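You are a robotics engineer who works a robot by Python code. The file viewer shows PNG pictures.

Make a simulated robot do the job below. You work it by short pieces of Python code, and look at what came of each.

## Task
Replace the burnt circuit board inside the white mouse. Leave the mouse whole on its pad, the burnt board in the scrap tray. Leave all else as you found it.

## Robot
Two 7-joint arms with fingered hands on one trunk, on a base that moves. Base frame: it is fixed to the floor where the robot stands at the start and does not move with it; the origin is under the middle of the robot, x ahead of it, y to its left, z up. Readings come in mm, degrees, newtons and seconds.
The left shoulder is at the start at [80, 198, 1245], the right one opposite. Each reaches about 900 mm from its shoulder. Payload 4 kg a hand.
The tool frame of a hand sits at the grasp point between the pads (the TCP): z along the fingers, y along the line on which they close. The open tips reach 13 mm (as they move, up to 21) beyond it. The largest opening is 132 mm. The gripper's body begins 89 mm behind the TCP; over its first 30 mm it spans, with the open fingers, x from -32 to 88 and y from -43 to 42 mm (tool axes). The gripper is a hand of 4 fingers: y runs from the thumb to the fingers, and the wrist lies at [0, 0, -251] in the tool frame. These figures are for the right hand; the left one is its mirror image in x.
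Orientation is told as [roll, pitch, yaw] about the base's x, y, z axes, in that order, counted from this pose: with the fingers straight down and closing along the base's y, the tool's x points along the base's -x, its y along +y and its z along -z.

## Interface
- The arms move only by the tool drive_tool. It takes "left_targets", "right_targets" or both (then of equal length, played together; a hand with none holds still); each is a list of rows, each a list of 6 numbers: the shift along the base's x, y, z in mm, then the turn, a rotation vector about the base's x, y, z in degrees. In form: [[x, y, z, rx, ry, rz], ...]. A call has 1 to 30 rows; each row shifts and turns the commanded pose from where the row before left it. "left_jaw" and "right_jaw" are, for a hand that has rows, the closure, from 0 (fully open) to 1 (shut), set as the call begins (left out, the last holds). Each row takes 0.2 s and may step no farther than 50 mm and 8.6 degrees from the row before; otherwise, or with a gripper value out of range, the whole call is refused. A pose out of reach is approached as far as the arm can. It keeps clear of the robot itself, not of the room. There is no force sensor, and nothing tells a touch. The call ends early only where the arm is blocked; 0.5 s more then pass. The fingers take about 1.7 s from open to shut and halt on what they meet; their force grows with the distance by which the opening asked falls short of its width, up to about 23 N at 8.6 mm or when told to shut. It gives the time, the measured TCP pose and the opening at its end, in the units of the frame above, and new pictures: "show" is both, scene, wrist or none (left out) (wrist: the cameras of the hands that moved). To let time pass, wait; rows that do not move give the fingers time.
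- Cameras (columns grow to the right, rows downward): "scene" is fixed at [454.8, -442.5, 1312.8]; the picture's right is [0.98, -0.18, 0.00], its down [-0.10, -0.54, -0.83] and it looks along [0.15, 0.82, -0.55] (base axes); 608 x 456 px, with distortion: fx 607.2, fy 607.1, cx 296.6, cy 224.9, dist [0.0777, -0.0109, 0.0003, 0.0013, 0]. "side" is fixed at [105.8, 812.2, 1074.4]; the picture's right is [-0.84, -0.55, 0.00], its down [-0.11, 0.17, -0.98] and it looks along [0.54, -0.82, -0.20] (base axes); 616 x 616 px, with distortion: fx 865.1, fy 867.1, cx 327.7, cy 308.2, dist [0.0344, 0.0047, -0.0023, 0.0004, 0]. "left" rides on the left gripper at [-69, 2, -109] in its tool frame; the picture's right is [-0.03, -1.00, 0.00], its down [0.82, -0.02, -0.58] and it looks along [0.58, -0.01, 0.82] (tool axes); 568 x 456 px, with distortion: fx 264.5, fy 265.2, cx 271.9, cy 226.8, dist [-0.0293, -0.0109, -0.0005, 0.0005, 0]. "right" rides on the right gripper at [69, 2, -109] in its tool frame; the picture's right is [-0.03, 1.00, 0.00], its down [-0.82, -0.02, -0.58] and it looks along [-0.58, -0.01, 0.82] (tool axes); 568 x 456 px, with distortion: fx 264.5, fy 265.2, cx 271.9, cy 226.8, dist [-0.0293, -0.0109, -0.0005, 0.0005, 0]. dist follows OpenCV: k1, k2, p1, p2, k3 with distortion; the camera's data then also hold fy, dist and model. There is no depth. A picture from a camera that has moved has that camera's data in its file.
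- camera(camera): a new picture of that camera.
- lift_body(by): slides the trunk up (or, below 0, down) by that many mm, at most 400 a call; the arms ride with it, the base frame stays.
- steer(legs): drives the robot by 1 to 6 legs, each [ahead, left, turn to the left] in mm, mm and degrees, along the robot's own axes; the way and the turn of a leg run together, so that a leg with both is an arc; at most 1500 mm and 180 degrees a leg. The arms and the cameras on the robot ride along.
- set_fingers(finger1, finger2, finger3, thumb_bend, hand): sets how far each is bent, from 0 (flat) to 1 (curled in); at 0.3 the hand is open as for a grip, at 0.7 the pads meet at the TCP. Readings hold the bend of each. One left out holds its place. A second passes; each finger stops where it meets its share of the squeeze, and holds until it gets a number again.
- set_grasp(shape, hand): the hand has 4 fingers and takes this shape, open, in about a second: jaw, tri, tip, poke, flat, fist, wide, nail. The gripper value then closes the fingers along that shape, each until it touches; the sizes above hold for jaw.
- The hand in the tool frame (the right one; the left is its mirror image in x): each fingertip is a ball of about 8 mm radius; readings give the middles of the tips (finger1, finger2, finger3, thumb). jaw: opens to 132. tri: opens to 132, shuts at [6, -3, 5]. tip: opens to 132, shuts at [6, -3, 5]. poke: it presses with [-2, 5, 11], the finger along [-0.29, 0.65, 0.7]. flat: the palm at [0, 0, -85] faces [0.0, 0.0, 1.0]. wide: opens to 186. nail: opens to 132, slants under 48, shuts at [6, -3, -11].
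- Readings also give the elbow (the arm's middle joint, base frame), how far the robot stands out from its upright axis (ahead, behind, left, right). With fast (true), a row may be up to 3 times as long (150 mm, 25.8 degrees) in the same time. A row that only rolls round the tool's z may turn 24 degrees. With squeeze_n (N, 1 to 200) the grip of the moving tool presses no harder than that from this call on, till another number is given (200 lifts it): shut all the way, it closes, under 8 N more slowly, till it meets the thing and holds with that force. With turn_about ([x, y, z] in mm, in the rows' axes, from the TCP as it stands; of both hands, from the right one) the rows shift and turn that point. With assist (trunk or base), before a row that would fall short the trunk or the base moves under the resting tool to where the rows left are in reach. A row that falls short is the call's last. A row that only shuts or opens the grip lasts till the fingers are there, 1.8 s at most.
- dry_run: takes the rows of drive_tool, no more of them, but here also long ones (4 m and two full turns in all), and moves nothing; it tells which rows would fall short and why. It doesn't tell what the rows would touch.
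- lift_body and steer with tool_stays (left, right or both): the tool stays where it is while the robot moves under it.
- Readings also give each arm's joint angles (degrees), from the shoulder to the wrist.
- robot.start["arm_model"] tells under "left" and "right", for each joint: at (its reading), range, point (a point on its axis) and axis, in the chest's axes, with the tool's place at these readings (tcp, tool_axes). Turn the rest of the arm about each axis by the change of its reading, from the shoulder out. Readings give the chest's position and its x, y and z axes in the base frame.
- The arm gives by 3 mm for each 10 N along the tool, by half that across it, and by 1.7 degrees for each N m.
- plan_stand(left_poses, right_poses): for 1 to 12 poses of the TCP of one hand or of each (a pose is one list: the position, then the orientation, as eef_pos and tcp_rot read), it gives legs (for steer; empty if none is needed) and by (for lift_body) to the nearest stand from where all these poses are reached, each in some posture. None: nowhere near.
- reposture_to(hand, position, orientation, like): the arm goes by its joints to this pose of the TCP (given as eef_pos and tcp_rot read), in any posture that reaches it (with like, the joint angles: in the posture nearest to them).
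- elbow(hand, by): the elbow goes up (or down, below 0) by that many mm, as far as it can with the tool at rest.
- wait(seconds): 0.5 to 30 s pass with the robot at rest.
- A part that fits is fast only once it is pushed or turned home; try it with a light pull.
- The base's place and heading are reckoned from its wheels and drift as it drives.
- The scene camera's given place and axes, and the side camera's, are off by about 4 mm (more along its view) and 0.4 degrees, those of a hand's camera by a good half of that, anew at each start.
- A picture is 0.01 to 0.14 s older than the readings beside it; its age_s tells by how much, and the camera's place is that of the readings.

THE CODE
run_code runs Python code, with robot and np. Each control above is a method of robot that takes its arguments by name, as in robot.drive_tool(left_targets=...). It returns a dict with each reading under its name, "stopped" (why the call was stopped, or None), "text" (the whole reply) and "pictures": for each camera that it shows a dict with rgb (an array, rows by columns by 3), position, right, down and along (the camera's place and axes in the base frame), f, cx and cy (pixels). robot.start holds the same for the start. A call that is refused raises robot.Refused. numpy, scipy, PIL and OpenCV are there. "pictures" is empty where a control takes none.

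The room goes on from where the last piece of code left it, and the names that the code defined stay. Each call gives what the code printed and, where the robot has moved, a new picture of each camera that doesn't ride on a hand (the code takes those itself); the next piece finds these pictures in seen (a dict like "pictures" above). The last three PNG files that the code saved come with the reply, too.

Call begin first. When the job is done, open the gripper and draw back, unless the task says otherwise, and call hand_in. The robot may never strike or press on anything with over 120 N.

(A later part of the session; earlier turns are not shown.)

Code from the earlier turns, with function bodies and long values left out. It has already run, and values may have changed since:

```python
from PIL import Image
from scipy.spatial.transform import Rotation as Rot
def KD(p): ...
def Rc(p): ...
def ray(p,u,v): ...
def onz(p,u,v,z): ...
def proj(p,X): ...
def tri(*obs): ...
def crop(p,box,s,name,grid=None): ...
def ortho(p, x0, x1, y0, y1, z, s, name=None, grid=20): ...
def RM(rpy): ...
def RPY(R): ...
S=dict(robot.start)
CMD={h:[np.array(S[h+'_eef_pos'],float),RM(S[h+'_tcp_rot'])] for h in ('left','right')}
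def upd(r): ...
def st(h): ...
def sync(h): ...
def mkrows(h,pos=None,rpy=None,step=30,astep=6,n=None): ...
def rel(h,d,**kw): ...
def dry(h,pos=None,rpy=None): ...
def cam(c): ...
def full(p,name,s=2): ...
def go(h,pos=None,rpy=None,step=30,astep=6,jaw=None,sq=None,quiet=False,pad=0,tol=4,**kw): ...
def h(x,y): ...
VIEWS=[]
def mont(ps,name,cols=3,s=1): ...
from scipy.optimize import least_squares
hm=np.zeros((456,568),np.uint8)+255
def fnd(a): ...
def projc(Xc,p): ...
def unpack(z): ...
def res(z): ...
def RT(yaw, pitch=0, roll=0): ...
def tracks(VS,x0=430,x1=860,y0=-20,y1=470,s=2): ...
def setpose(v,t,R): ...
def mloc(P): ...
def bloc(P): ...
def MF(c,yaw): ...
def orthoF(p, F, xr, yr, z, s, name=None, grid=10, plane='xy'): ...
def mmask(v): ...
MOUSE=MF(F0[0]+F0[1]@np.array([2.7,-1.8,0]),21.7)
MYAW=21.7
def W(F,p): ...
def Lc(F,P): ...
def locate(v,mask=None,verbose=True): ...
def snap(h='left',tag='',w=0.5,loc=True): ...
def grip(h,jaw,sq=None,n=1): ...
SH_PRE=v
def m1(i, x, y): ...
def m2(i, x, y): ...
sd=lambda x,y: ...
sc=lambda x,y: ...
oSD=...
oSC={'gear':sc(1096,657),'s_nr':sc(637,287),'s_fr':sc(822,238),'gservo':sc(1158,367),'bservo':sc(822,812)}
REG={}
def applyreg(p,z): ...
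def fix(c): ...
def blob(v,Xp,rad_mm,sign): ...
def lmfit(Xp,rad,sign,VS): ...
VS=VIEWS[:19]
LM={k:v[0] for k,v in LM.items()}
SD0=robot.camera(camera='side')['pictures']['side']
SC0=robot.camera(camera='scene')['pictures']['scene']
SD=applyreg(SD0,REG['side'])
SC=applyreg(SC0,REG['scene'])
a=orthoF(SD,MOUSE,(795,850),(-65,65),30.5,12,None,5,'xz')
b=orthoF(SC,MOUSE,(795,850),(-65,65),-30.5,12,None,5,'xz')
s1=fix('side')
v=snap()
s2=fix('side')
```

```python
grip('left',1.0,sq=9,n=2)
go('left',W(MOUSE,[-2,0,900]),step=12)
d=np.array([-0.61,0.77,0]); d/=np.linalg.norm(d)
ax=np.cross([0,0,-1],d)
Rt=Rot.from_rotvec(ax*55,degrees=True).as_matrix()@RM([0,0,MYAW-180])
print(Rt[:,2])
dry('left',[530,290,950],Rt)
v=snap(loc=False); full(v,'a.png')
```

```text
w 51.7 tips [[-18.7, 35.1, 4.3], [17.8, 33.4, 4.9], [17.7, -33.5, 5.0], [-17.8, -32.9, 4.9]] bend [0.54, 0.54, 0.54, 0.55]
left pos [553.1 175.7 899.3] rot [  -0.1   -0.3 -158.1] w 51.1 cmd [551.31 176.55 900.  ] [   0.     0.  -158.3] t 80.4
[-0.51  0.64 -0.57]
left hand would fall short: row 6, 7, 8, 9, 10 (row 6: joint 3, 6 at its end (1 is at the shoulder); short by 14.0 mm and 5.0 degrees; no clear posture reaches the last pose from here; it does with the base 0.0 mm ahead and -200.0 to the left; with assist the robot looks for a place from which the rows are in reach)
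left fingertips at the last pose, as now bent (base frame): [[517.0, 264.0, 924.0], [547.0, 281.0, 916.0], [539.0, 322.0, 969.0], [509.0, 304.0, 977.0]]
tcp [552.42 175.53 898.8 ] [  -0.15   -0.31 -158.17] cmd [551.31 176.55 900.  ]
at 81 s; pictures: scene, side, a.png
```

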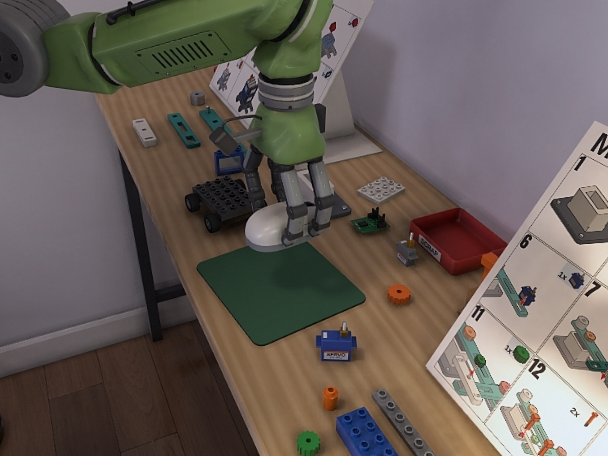

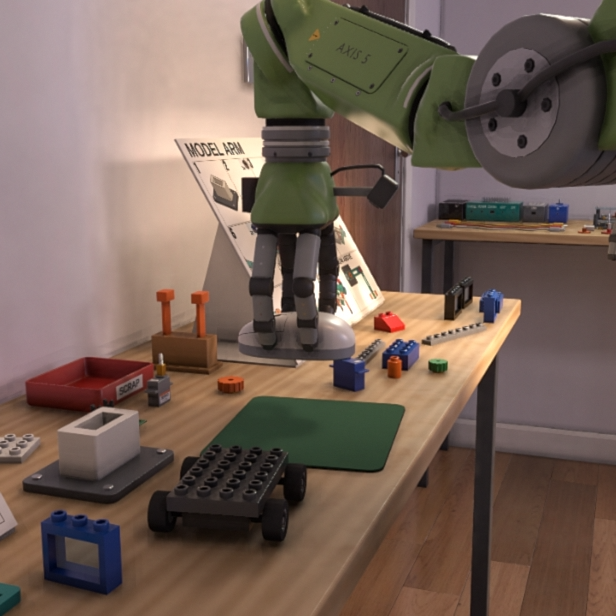

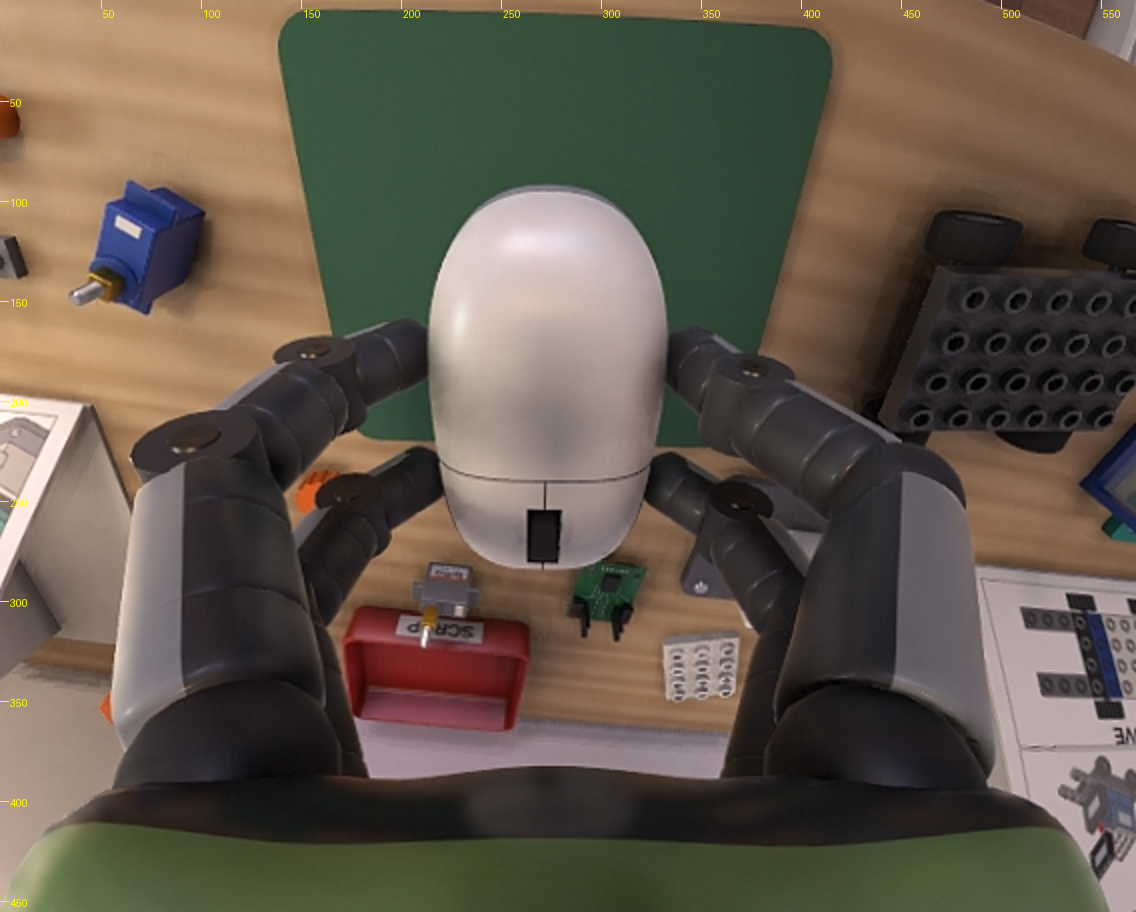

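```python
def dry(h,pos=None,rpy=None,n=10):
    rows,_,_=mkrows(h,pos,rpy,n=n)
    t=robot.dry_run(**{h+'_targets':rows})['text'].split('\n'); print(t[0][:260]); return t[0].startswith('every')
def tiltR(d,a,R):
    d=np.array([d[0],d[1],0.]); d/=np.linalg.norm(d)
    return Rot.from_rotvec(np.cross([0,0,-1],d)*a,degrees=True).as_matrix()@R
for pos,d,a in [([580,300,940],(0,1),55),([600,300,940],(-.25,1),50),([560,260,930],(0,1),60),([600,260,930],(-.3,1),45)]:
    Rt=tiltR(d,a,RM([0,0,MYAW-180])); u=np.array([106,812,1074])-pos; u=u/np.linalg.norm(u)
    print(pos,d,a,'cos',Rt[:,2]@u); dry('left',pos,Rt)
```

```text
[580, 300, 940] (0, 1) 55 cos 0.48213684056741035
every row is in reach
[600, 300, 940] (-0.25, 1) 50 cos 0.5333800735238868
every row is in reach
[560, 260, 930] (0, 1) 60 cos 0.5569301746257304
every row is in reach
[600, 260, 930] (-0.3, 1) 45 cos 0.49349850483401714
every row is in reach
at 81 s; pictures: scene, side
```

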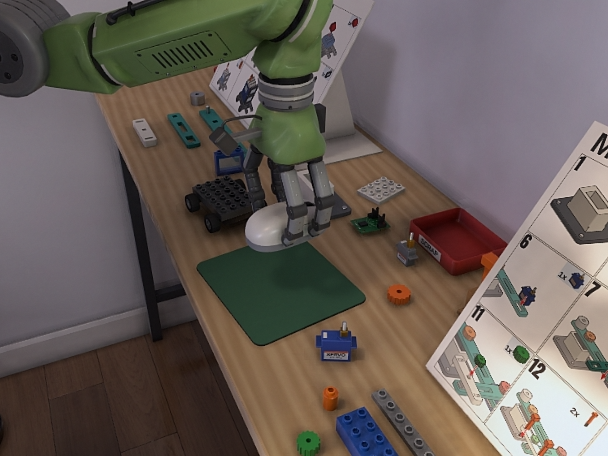

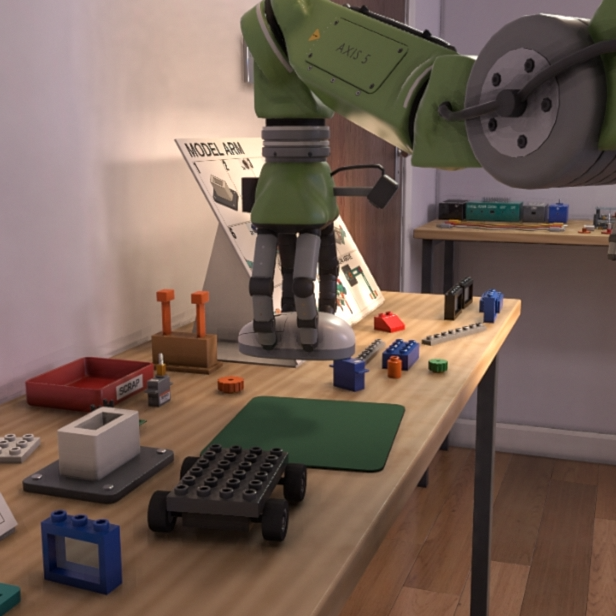

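```python
Rt=tiltR((0,1),60,RM([0,0,MYAW-180]))
go('left',[560,260,935],Rt,step=12,astep=4)
upd(robot.wait(seconds=.5))
s=fix('side'); u=proj(s,CMD['left'][0])[0].astype(int)
crop(s,(u[0]-90,u[1]-60,u[0]+90,u[1]+70),8,'a.png',20)
v=snap(loc=False); full(v,'b.png')
```

```text
left pos [561.7 260.6 934. ] rot [ -58.1   18.5 -168.5] w 51.0 cmd [560. 260. 935.] [ -58.14   18.68 -168.75] t 84.4
tcp [561.73 260.83 934.2 ] [ -57.96   18.5  -168.58] cmd [560. 260. 935.]
at 85 s; pictures: scene, side, a.png, b.png
```

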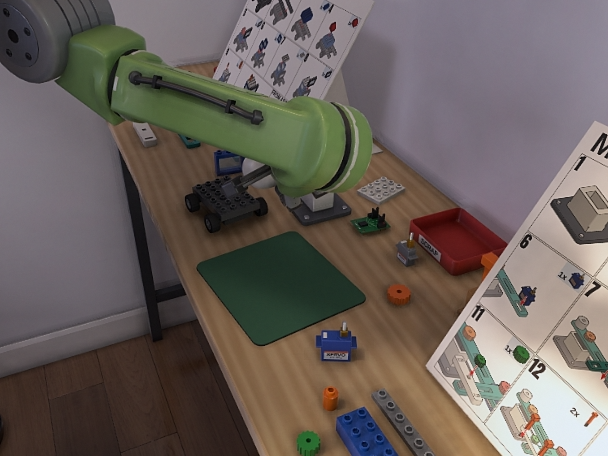

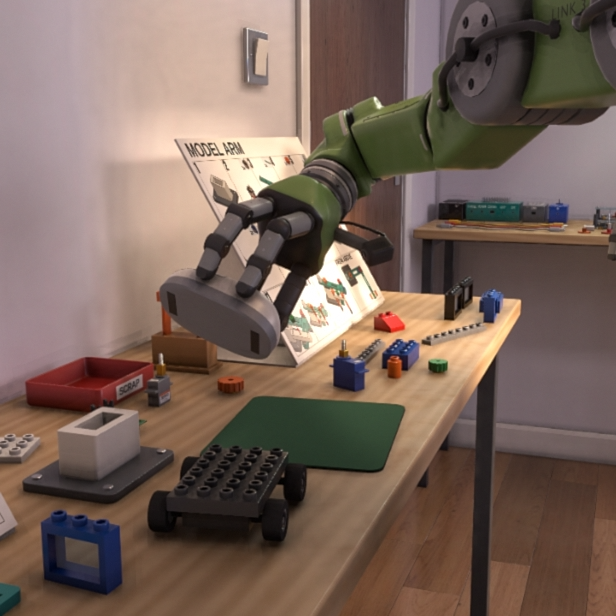

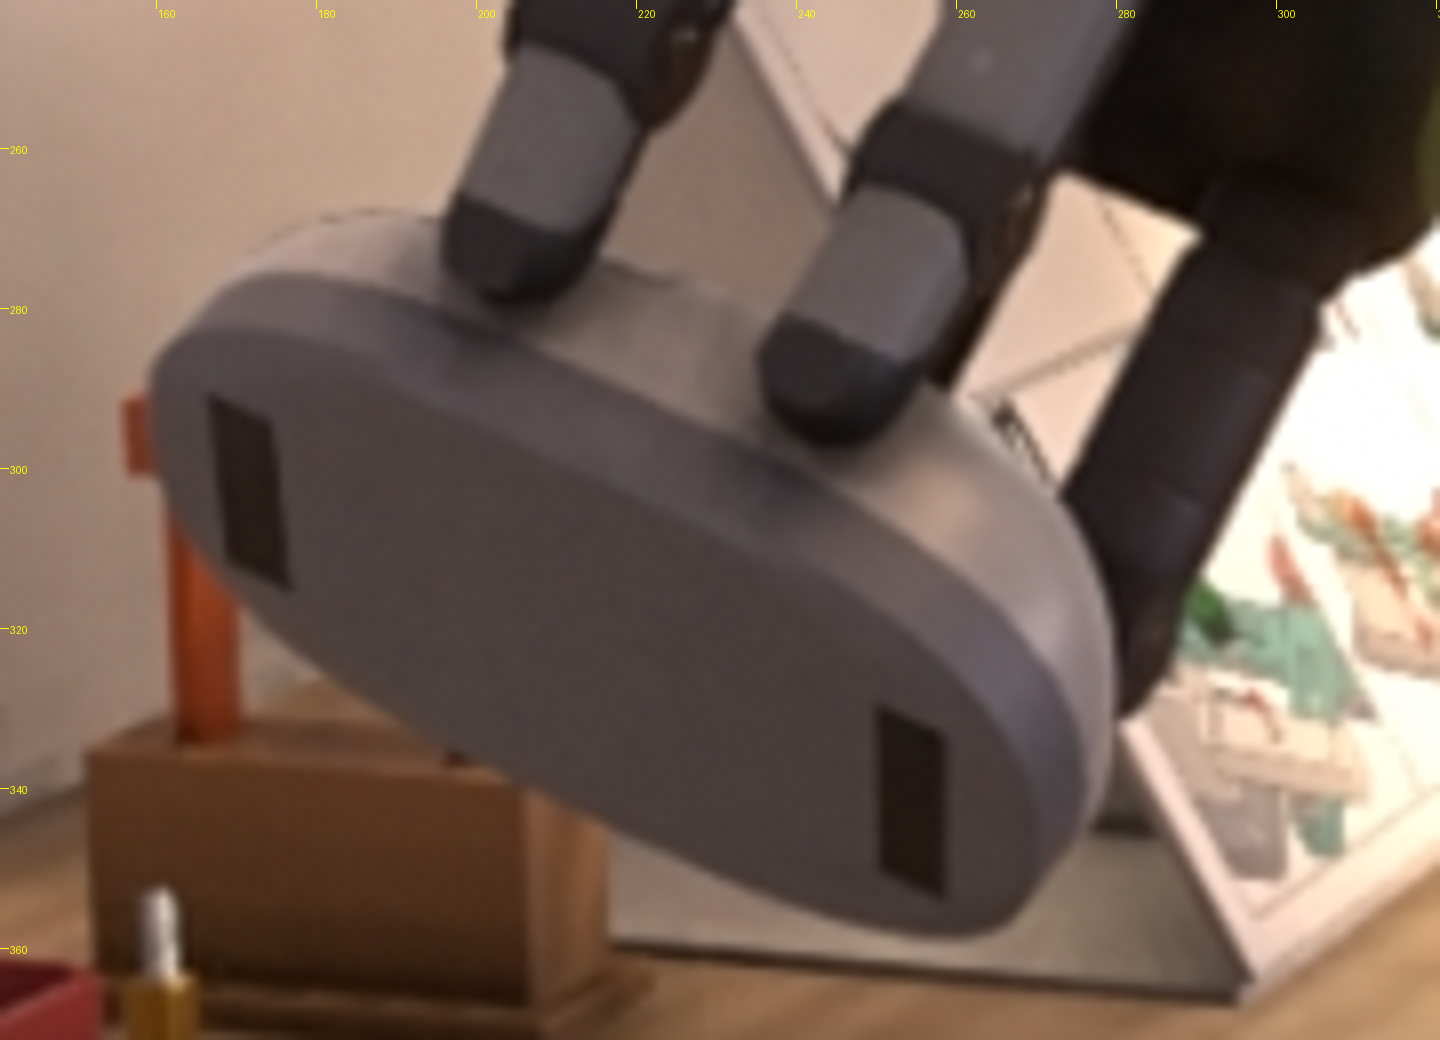

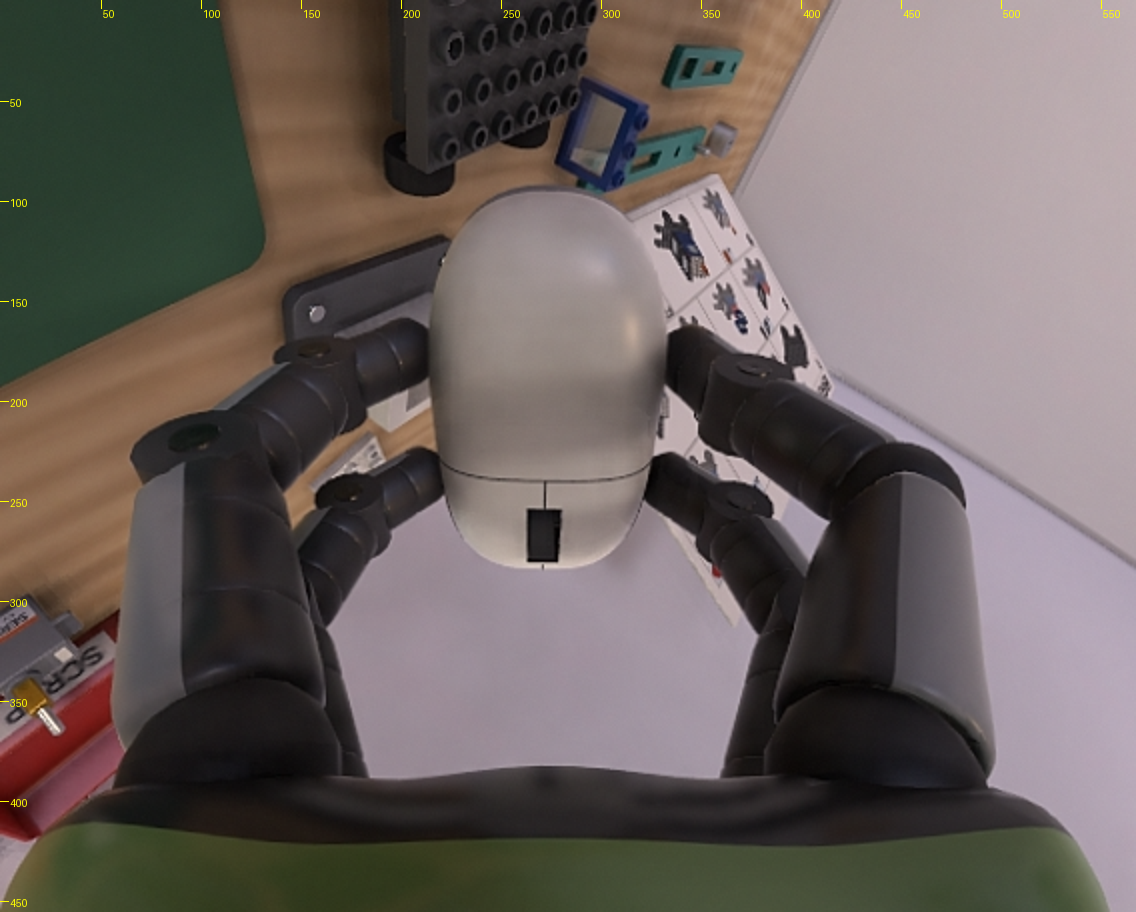

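```python
go('left',W(MOUSE,[-2,0,900]),[0,0,MYAW-180],step=12,astep=4)
go('left',W(MOUSE,[-2.8,0,840]),step=12)
go('left',W(MOUSE,[-2.8,0,832]),step=4)
v=snap()
grip('left',1.0,sq=23,n=4)
v=snap(); s1=fix('side')
go('left',W(MOUSE,[-2.8,0,828]),step=2)
grip('left',0.40,n=3)
go('left',W(MOUSE,[-2,0,880]),step=15)
v=snap(); 
orthoF(v,MOUSE,(-70,70),(-45,45),816,6,'a.png')
crop(s1,(220,350,380,450),6,'b.png')
```

```text
left pos [550.9 176.2 900. ] rot [  -0.2    0.  -158.3] w 51.0 cmd [551.31 176.55 900.  ] [   0.     0.  -158.3] t 88.7
left pos [551.1 175.9 839. ] rot [  -0.3   -0.1 -158.3] w 51.0 cmd [550.56 176.25 840.  ] [   0.     0.  -158.3] t 90.3
left pos [551.5 176.5 831.6] rot [  -0.3    0.  -158.3] w 51.0 cmd [550.56 176.25 832.  ] [   0.     0.  -158.3] t 91.1
loc n 10 corr [ 0.03  0.09 -0.59 -0.01  0.07  0.02]
tcp [551.49 176.61 830.79] [  -0.24   -0.08 -158.29] cmd [550.56 176.25 832.  ]
w 50.3 tips [[-18.7, 35.1, 4.3], [17.5, 33.6, 4.9], [17.9, -33.0, 5.0], [-18.8, -32.3, 4.9]] bend [0.55, 0.55, 0.55, 0.55]
loc n 11 corr [ 0.    0.03 -0.58 -0.01  0.07  0.03]
tcp [551.47 176.5  830.8 ] [  -0.24   -0.07 -158.28] cmd [550.56 176.25 832.  ]
left pos [550.9 177.6 828.5] rot [  -0.2   -0.1 -158.3] w 50.3 cmd [550.56 176.25 828.  ] [   0.     0.  -158.3] t 93.5
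w 77.6 tips [[-18.2, 48.1, 5.4], [18.7, 47.8, 5.1], [18.3, -47.8, 4.6], [-19.0, -46.2, 4.6]] bend [0.46, 0.46, 0.46, 0.47]
left pos [552.  176.5 879.1] rot [  -0.2    0.  -158.4] w 77.6 cmd [551.31 176.55 880.  ] [   0.     0.  -158.3] t 96.5
loc n 29 corr [ 0.11  0.1  -0.65 -0.02  0.03 -0.03]
tcp [552.39 177.42 878.63] [  -0.23   -0.09 -158.33] cmd [551.31 176.55 880.  ]
at 97 s; pictures: scene, side, a.png, b.png
```

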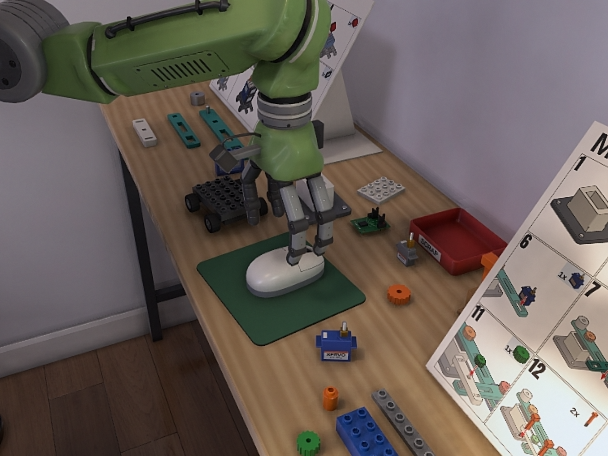

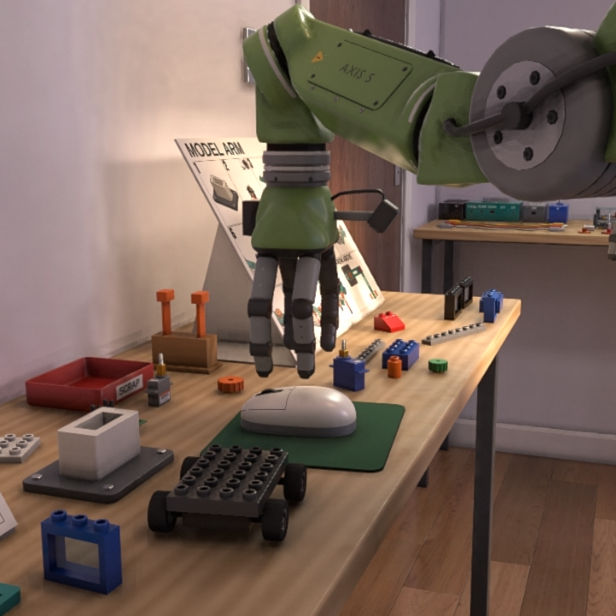

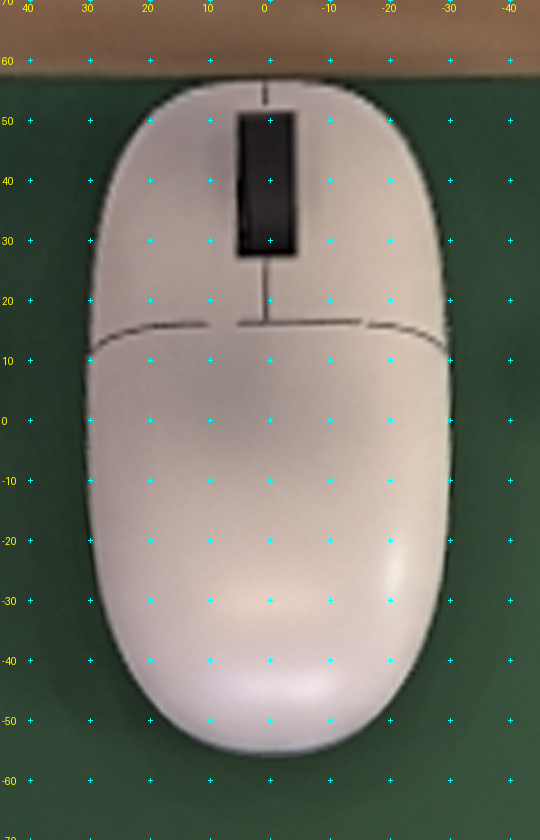

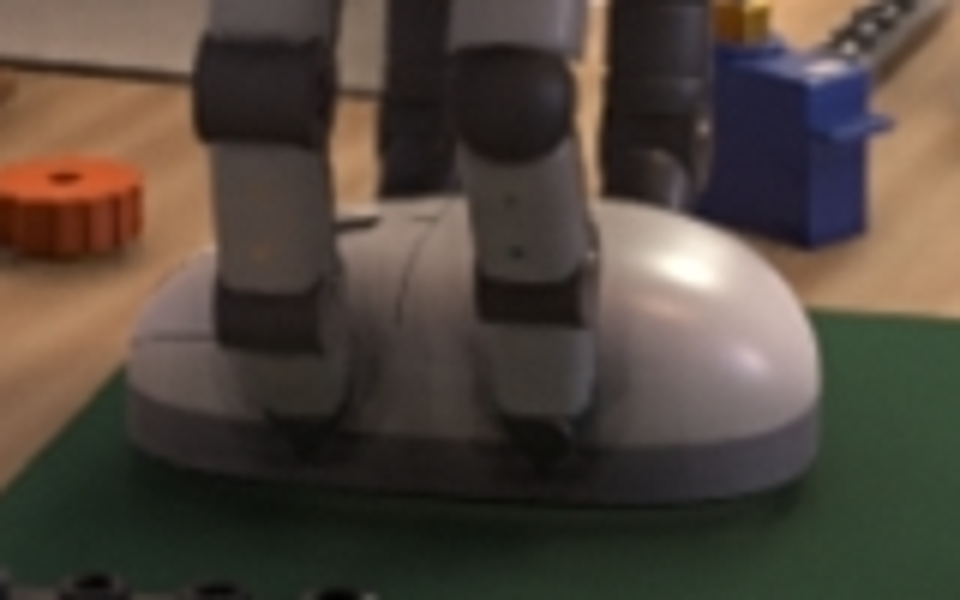

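```python
go('left',W(MOUSE,[-2,0,920]),step=15)
ims=[]
for shp in ['tip','nail']:
    r=upd(robot.set_grasp(shape=shp,hand='left')); print(shp,S['left_fingertips'],S['left_bend'])
    for j in [0.45,0.7,0.9]:
        grip('left',j,sq=23,n=2); ims.append(cam('left'))
r=upd(robot.set_grasp(shape='jaw',hand='left'))
mont(ims,'a.png')
AM=robot.start['arm_model']
def FK(h,q,chest=None):
    m=AM[h]; T=np.eye(4); pts=[]
    for i in range(7):
        a=np.array(m['axis'][i]);a=a/np.linalg.norm(a);p=np.array(m['point'][i])
        pts.append(T[:3,:3]@p+T[:3,3])
        R=Rot.from_rotvec(a*np.radians(q[i]-m['at'][i])).as_matrix(); Ti=np.eye(4);Ti[:3,:3]=R;Ti[:3,3]=p-R@p; T=T@Ti
    c=np.array(S['chest position'] if chest is None else chest); A=np.array(S['chest axes']).T
    tcp=T[:3,:3]@np.array(m['tcp'])+T[:3,3]; Rt=T[:3,:3]@np.array(m['tool_axes']).T
    return c+A@tcp, A@Rt, c+np.array(pts)@A.T
for h_ in ('left','right'):
    p,R,pts=FK(h_,S[h_+'_joint angles']); print(p,S[h_+'_eef_pos'],RPY(R),S[h_+'_tcp_rot']); print(pts)
```

```text
left pos [551.4 178.  921.4] rot [  -0.2    0.  -158.3] w 77.6 cmd [551.31 176.55 920.  ] [   0.     0.  -158.3] t 98.0
tip [[-17.8, 74.2, 4.6], [18.2, 73.8, 4.2], [18.3, -72.4, 4.7], [-19.2, -73.2, 4.4]] [0.3, 0.3, 0.3, 0.33]
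w 72.5 tips [[-17.9, 43.8, 4.9], [18.0, 44.1, 5.2], [17.6, -44.4, 5.1], [-19.4, -45.0, 4.6]] bend [0.48, 0.48, 0.48, 0.48]
w 38.9 tips [[-17.5, 26.6, 4.9], [17.6, 27.1, 4.7], [18.6, -27.6, 5.2], [-19.1, -28.3, 5.5]] bend [0.58, 0.58, 0.58, 0.58]
w 13.4 tips [[-16.9, 13.9, 5.8], [18.0, 14.5, 4.2], [17.7, -14.1, 4.5], [-18.4, -15.0, 5.3]] bend [0.67, 0.67, 0.67, 0.66]
nail [[-17.6, 72.6, 6.7], [18.1, 73.1, 6.0], [17.6, -73.1, 4.6], [-19.1, -71.5, 6.3]] [0.31, 0.31, 0.31, 0.34]
w 71.8 tips [[-17.5, 42.3, 4.3], [18.2, 41.8, 4.2], [18.0, -41.7, 4.3], [-19.5, -44.2, 5.0]] bend [0.49, 0.5, 0.5, 0.48]
w 39.0 tips [[-18.2, 28.4, -10.7], [17.2, 28.3, -11.3], [18.0, -26.9, -10.5], [-18.6, -27.8, -11.4]] bend [0.62, 0.62, 0.63, 0.46]
w 11.1 tips [[-17.8, 12.0, -10.8], [18.1, 13.9, -10.9], [17.9, -12.8, -11.1], [-19.2, -14.8, -10.9]] bend [0.73, 0.72, 0.72, 0.56]
[551.03 176.43 921.73] [551.3, 178.0, 921.1] [  -0.2    -0.01 -158.34] [-0.2, 0.0, -158.3]
[[ 198.51  316.55 1393.03]
 [ 198.51  316.78 1293.03]
 [ 122.5   347.45 1146.44]
 [ 275.2   286.43 1097.  ]
 [ 371.85  247.74 1098.45]
 [ 551.54  175.69 1173.03]
 [ 551.36  175.88 1103.03]]
[ 376.7  -459.95  912.94] [378.0, -458.8, 911.7] [  0.05  -0.34 -24.87] [-0.1, -0.3, -24.8]
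[[ 198.35  -78.45 1392.36]
 [ 198.28  -78.23 1292.26]
 [ 179.06  -36.48 1130.75]
 [ 249.6  -188.39 1092.69]
 [ 293.35 -282.84 1092.66]
 [ 375.26 -459.54 1164.24]
 [ 375.59 -459.64 1094.24]]
at 111 s; pictures: scene, side, a.png
```

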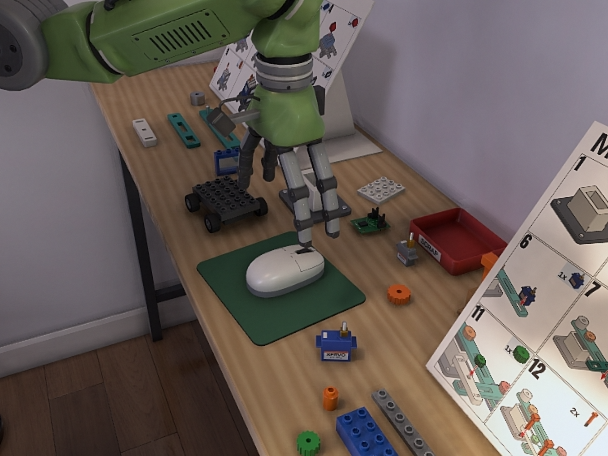

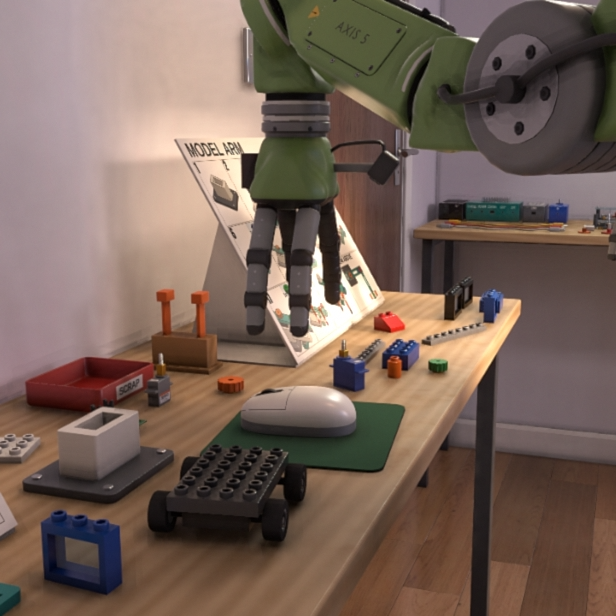

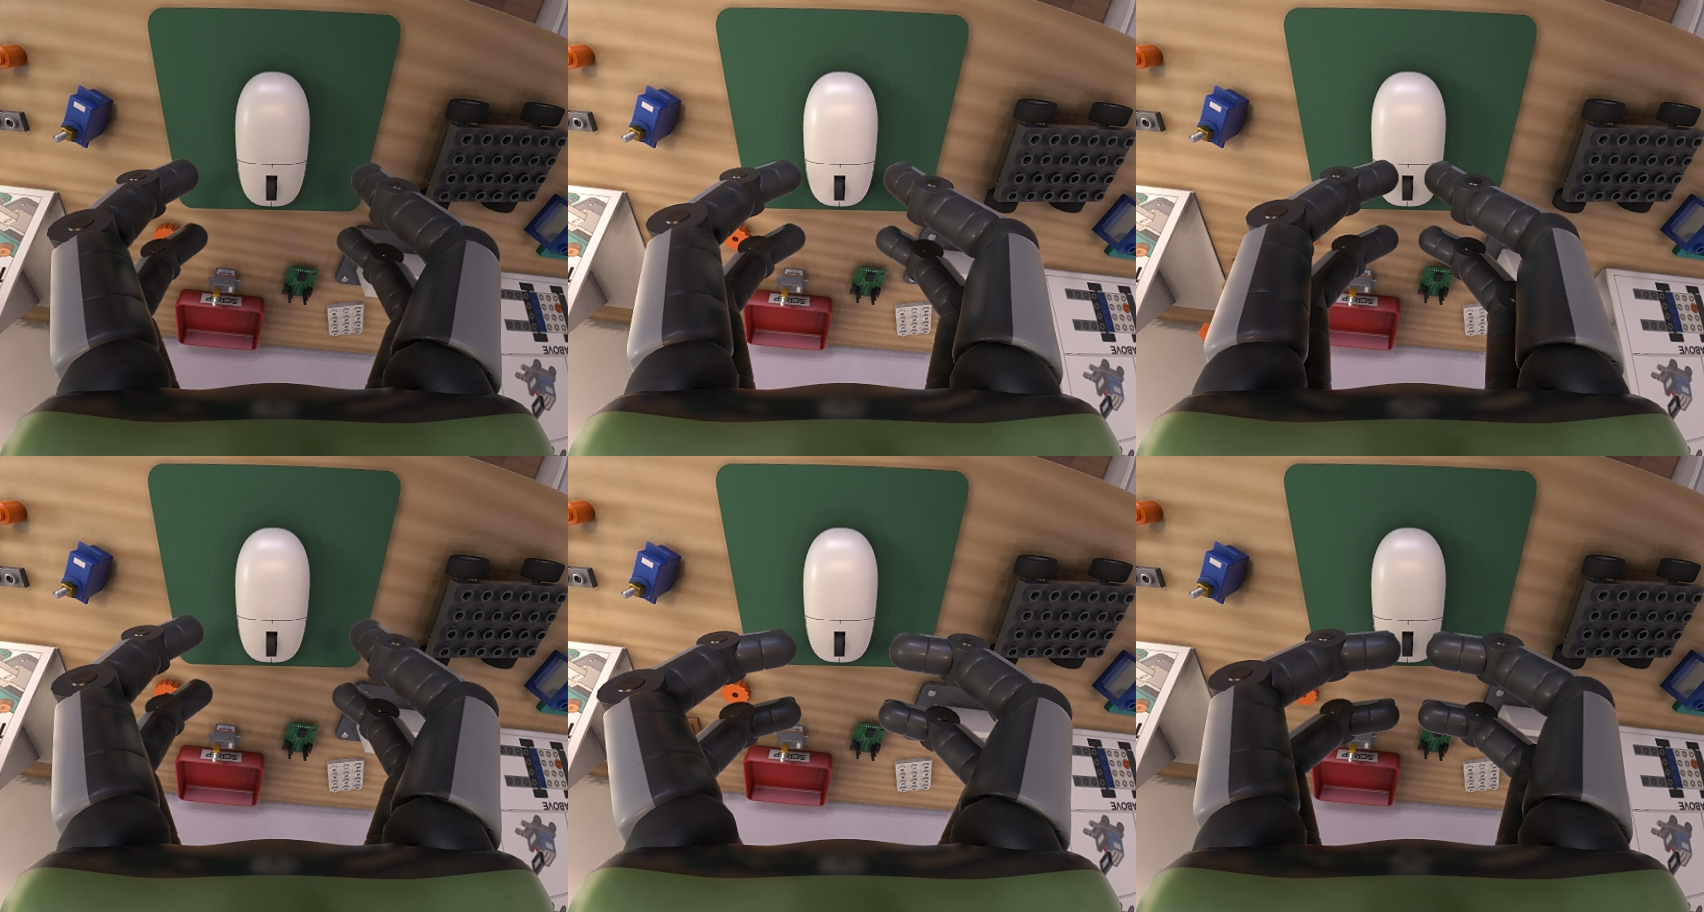

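```python
def IK(h,pos,R,q0,chest=None,wq=0.02):
    rg=np.array(AM[h]['range']); q0=np.clip(np.array(q0,float),rg[:,0]+2.1,rg[:,1]-2.1)
    def f(q):
        p,Rr,_=FK(h,q,chest); return np.r_[p-pos,Rot.from_matrix(Rr@R.T).as_rotvec(degrees=True)*3,wq*(q-q0)]
    s=least_squares(f,q0,bounds=(rg[:,0]+2,rg[:,1]-2)); return s.x,np.linalg.norm(s.fun[:6])
def Rslant(head,th): return Rot.from_euler('z',head,degrees=True).as_matrix()@RM([0,-(90-th),0])
def rpose(F,head,th,ball):
    R=Rslant(head,th); return W(F,ball)-R@np.array([18,0,5.]),R
rng=np.random.default_rng(0)
for head,th in [(21.7,25),(21.7,35),(45,25)]:
    F=MF(MOUSE[0],head); pos,R=rpose(F,head,th,[-29,0,813]); print(head,th,pos,RPY(R),R[:,2])
    sols=[]
    for k in range(14):
        rg=np.array(AM['right']['range']); q0=S['right_joint angles'] if k==0 else rng.uniform(rg[:,0],rg[:,1])
        q,e=IK('right',pos,R,q0,wq=0.003)
        if e<1: sols.append(q)
    for q in sols[:6]: print('  ',q.round(0),FK('right',q)[2][[2,3,5]].round(0).tolist())
    dry('right',pos,R,n=20)
print(S['right_joint angles'])
```

```text
21.7 25 [529.08 167.7  831.43] [ -0.  -65.   21.7] [ 0.84  0.34 -0.42]
   [-54. -42.  34.  94. 116.  43. 140.] [[131.0, -169.0, 1168.0], [138.0, -159.0, 997.0], [317.0, 83.0, 938.0]]
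   [-54. -30.  11. 109. 119.  46. 134.] [[149.0, -145.0, 1146.0], [136.0, -162.0, 976.0], [317.0, 83.0, 938.0]]
   [-54. -46.  42.  88. -44. -42. -16.] [[126.0, -176.0, 1176.0], [139.0, -157.0, 1006.0], [317.0, 83.0, 938.0]]
   [-54. -25.   1. 114. -36. -46. -23.] [[157.0, -135.0, 1140.0], [136.0, -162.0, 971.0], [317.0, 83.0, 938.0]]
   [-54. -22.  -3. 116. -36. -47. -23.] [[160.0, -130.0, 1137.0], [136.0, -162.0, 970.0], [317.0, 83.0, 938.0]]
   [-54. -37.  25. 100. -39. -44. -20.] [[138.0, -160.0, 1158.0], [137.0, -160.0, 986.0], [317.0, 83.0, 938.0]]
right hand would fall short: row 9, 10, 11, 12, 13, 14, 15, 16, 17, 18, 19, 20 (row 9: the arm would meet the robot's body; short by 33.0 mm and 4.0 degrees; another posture of the arm reaches the last pose; with assist the robot looks for a place from which t
21.7 35 [532.01 168.87 830.61] [  0.  -55.   21.7] [ 0.76  0.3  -0.57]
   [-50. -44.  42.  93. 133.  53. 118.] [[124.0, -167.0, 1171.0], [145.0, -142.0, 1002.0], [341.0, 93.0, 975.0]]
   [-50. -62.  76.  66. 128.  42. 131.] [[103.0, -192.0, 1214.0], [152.0, -134.0, 1060.0], [341.0, 93.0, 975.0]]
   [-50. -21.   1. 118. 134.  60. 111.] [[159.0, -125.0, 1136.0], [144.0, -143.0, 966.0], [341.0, 93.0, 975.0]]
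   [-50. -64.  80.  64. 127.  41. 133.] [[102.0, -194.0, 1218.0], [153.0, -132.0, 1066.0], [341.0, 93.0, 975.0]]
   [-50. -21.  -0. 119. -14. -60. -37.] [[161.0, -123.0, 1135.0], [144.0, -143.0, 965.0], [341.0, 93.0, 975.0]]
   [-50. -21.   1. 118. 134.  60. 111.] [[159.0, -125.0, 1136.0], [144.0, -143.0, 966.0], [341.0, 93.0, 975.0]]
right hand would fall short: row 8, 10, 11, 12, 13, 14, 15, 16, 17, 18, 19, 20 (row 8: the arm would meet the robot's body; short by 10.0 mm and 1.0 degrees; another posture of the arm reaches the last pose; with assist the robot looks for a place from which t
45 25 [534.83 158.96 831.43] [ -0. -65.  45.] [ 0.64  0.64 -0.42]
   [ -23.  -41.   29.   98. -146.   34.   33.] [[97.0, -122.0, 1166.0], [96.0, -122.0, 994.0], [374.0, -2.0, 938.0]]
   [ -23.  -25.   -2.  117. -151.   38.   37.] [[133.0, -106.0, 1140.0], [93.0, -123.0, 974.0], [374.0, -2.0, 938.0]]
   [ -23.  -15.  -21.  126. -151.   38.   37.] [[158.0, -95.0, 1130.0], [93.0, -123.0, 973.0], [374.0, -2.0, 938.0]]
   [ -23.  -54.   52.   82.   58.  -30. -139.] [[74.0, -132.0, 1192.0], [103.0, -119.0, 1024.0], [374.0, -2.0, 938.0]]
   [ -23.  -24.   -4.  118.   48.  -38. -123.] [[137.0, -105.0, 1138.0], [93.0, -123.0, 973.0], [374.0, -2.0, 938.0]]
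   [ -23.  -64.   72.   66. -124.   26.   13.] [[60.0, -138.0, 1218.0], [114.0, -114.0, 1057.0], [374.0, -2.0, 938.0]]
right hand would fall short: row 10, 11, 12, 13, 14, 15, 16, 17, 18, 19, 20 (row 10: joint 5 at its end (1 is at the shoulder); short by 7.0 mm and 1.0 degrees; another posture of the arm reaches the last pose; with assist the robot looks for a place from whic
[65.1, -15.8, 81.0, 45.1, 124.7, 142.1, -5.7]
at 111 s; pictures: scene, side
```

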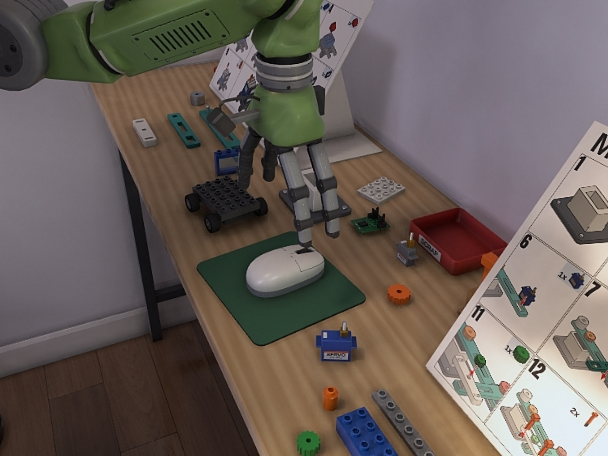

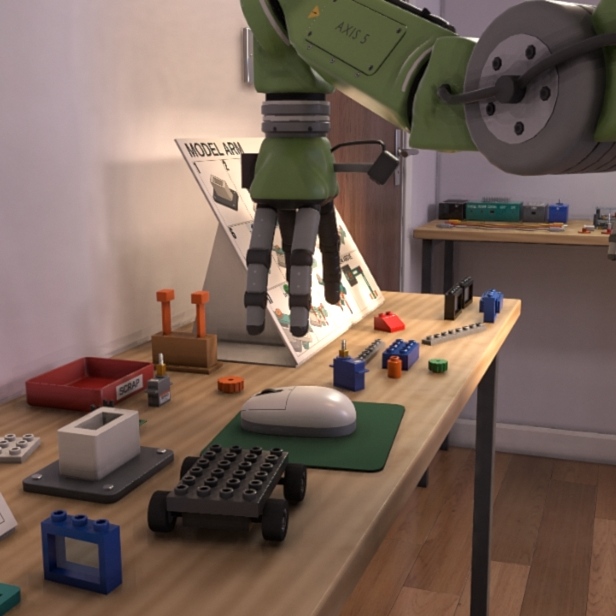

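```python
go('left',[600,330,950],[0,0,-158.3])
def drypath(h,wps,n=5):
    save=[CMD[h][0].copy(),CMD[h][1].copy()]; rows=[]
    for pos,R in wps:
        rr,p1,Rb=mkrows(h,pos,R,n=n); rows+=rr; CMD[h]=[p1,Rb]
    CMD[h]=save
    t=robot.dry_run(**{h+'_targets':rows})['text'].split('\n'); print(t[0][:400]); return t[0].startswith('every')
sync('right')
wps=[([480,-370,930],RM([0,0,-15])),([560,-200,930],RM([0,0,0])),([570,-40,930],RM([0,0,10])),([560,80,920],Rslant(21.7,75)),([560,120,900],Rslant(21.7,50)),([550,140,880],Rslant(21.7,25))]
drypath('right',wps)
q=np.array(S['right_joint angles'])
for pos,R in wps:
    q,e=IK('right',np.array(pos),R,q); print(q.round(0),round(e,1),FK('right',q)[2][[3,5]].round(0).tolist())
```

```text
left pos [599.4 330.3 947.1] rot [  -0.1   -0.3 -158.4] w 131.4 cmd [600. 330. 950.] [   0.     0.  -158.3] t 112.8
every row is in reach
[ 46. -20.  87.  46. 121. 146.   0.] 0.0 [[275.0, -156.0, 1101.0], [480.0, -370.0, 1181.0]]
[ 19. -27.  88.  52. 119. 150.  10.] 0.0 [[281.0, -105.0, 1094.0], [560.0, -200.0, 1181.0]]
[ -6. -28.  86.  57. 116. 153.  21.] 0.0 [[279.0, -68.0, 1087.0], [570.0, -40.0, 1181.0]]
[-24. -32.  72.  80. 131. 132.  44.] 0.0 [[240.0, -58.0, 1044.0], [500.0, 56.0, 1163.0]]
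[-33. -42.  53. 101. 147.  87.  75.] 0.0 [[161.0, -100.0, 1010.0], [410.0, 60.0, 1092.0]]
[-43. -44.  32. 106. 135.  42. 118.] 0.0 [[115.0, -155.0, 1000.0], [338.0, 56.0, 986.0]]
at 113 s; pictures: scene, side
```

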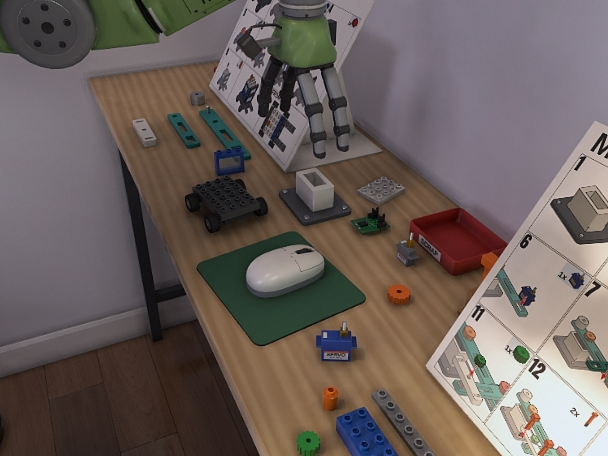

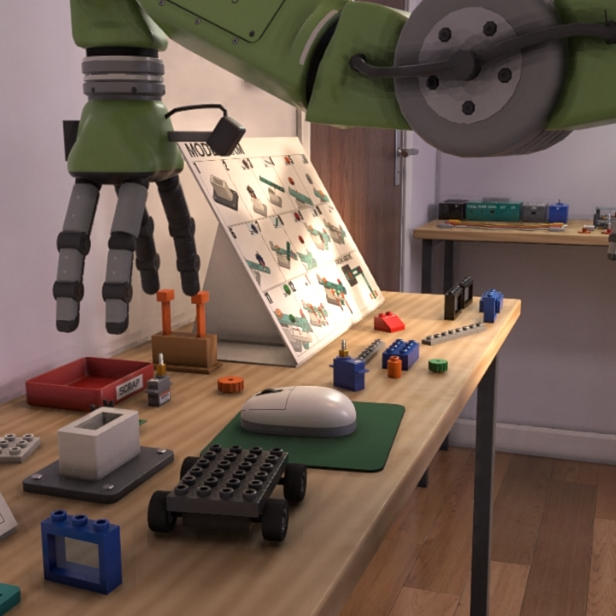

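```python
RV=[]
wps[0]=([480,-370,905],wps[0][1])
for i,(pos,R) in enumerate(wps):
    go('right',pos,R,step=25,astep=5)
    if i>=2: RV.append(snap('right'))
print(S['right_joint angles'])
mont(RV,'a.png',2)
```

```text
right pos [ 480.7 -370.9  907.4] rot [  0.2   0.1 -15.3] w 132.1 cmd [ 480. -370.  905.] [  0.   0. -15.] t 114.6
right pos [ 559.3 -199.4  929.7] rot [ 0.3  0.  -0.3] w 132.1 cmd [ 560. -200.  930.] [0. 0. 0.] t 116.8
right pos [569.4 -40.2 929.7] rot [0.3 0.2 9.8] w 132.1 cmd [570. -40. 930.] [ 0.  0. 10.] t 119.2
right pos [558.3  79.7 921.3] rot [  0.  -14.9  21.5] w 132.1 cmd [560.  80. 920.] [  0.  -15.   21.7] t 121.2
right pos [559.1 119.3 899.7] rot [  0.1 -40.   21.7] w 132.1 cmd [560. 120. 900.] [  0.  -40.   21.7] t 123.1
right pos [549.8 138.9 880.5] rot [  0.6 -65.   21.2] w 132.1 cmd [550. 140. 880.] [ -0.  -65.   21.7] t 125.4
[-43.0, -37.8, 20.8, 112.8, 136.1, 43.0, 115.5]
at 126 s; pictures: scene, side, a.png
```

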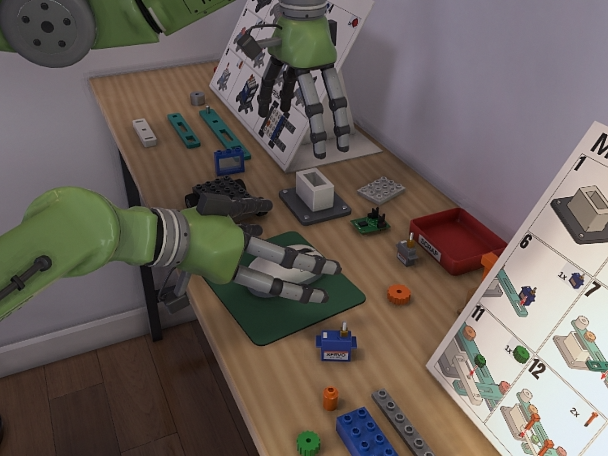

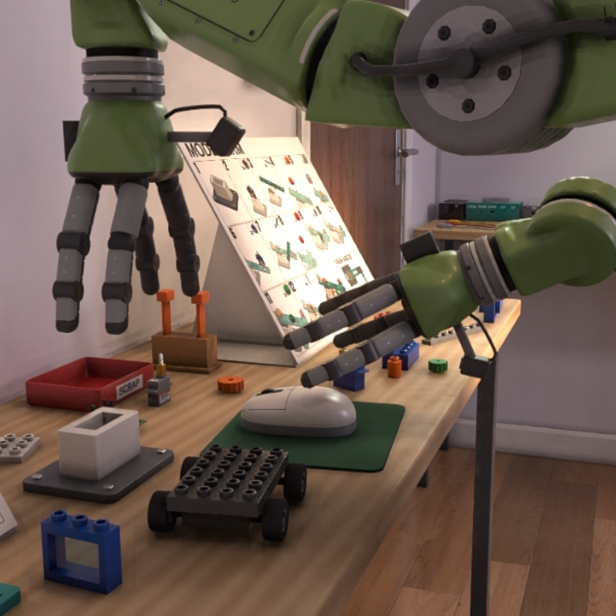

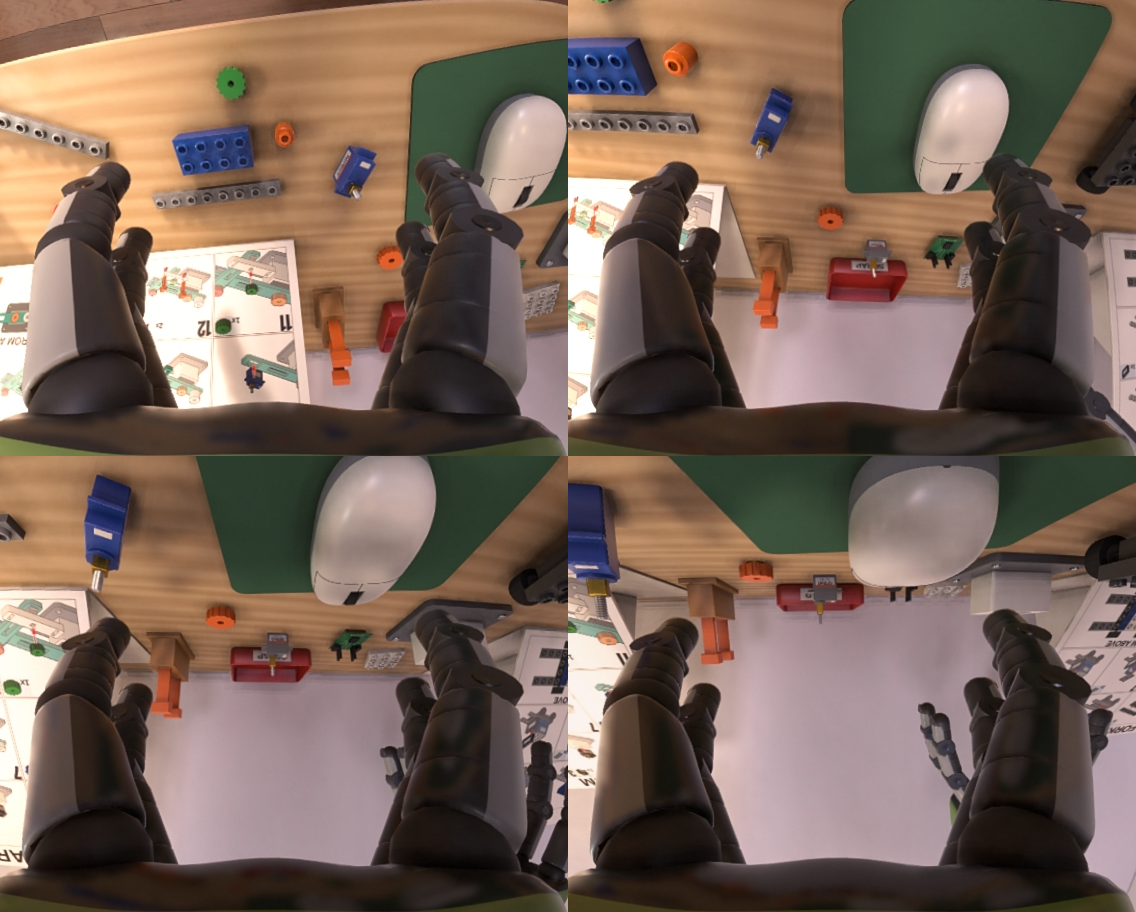

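```python
pos,R=rpose(MOUSE,21.7,25,[-40,0,858]); dry('right',pos,R)
go('right',pos,R,step=15)
v=snap('right'); RV.append(v)
Image.fromarray(v['rgb']).rotate(180).resize((1136,912),Image.BICUBIC).save('a.png')
Image.fromarray(v['rgb']).crop((190,0,360,150)).rotate(180).resize((1190,1050),Image.BICUBIC).save('b.png')
print(S['right_joint angles'], v['position'], Lc(MOUSE,v['position']))
```

```text
every row is in reach
right pos [518.9 161.3 878.8] rot [  0.5 -65.   21.2] w 132.1 cmd [518.86 163.63 876.43] [ -0.  -65.   21.7] t 126.8
[-54.7, -37.3, 19.1, 113.5, 121.5, 51.2, 127.8] [399.4 117.2 860.6] [-165.09    1.03  860.6 ]
at 127 s; pictures: scene, side, a.png, b.png
```

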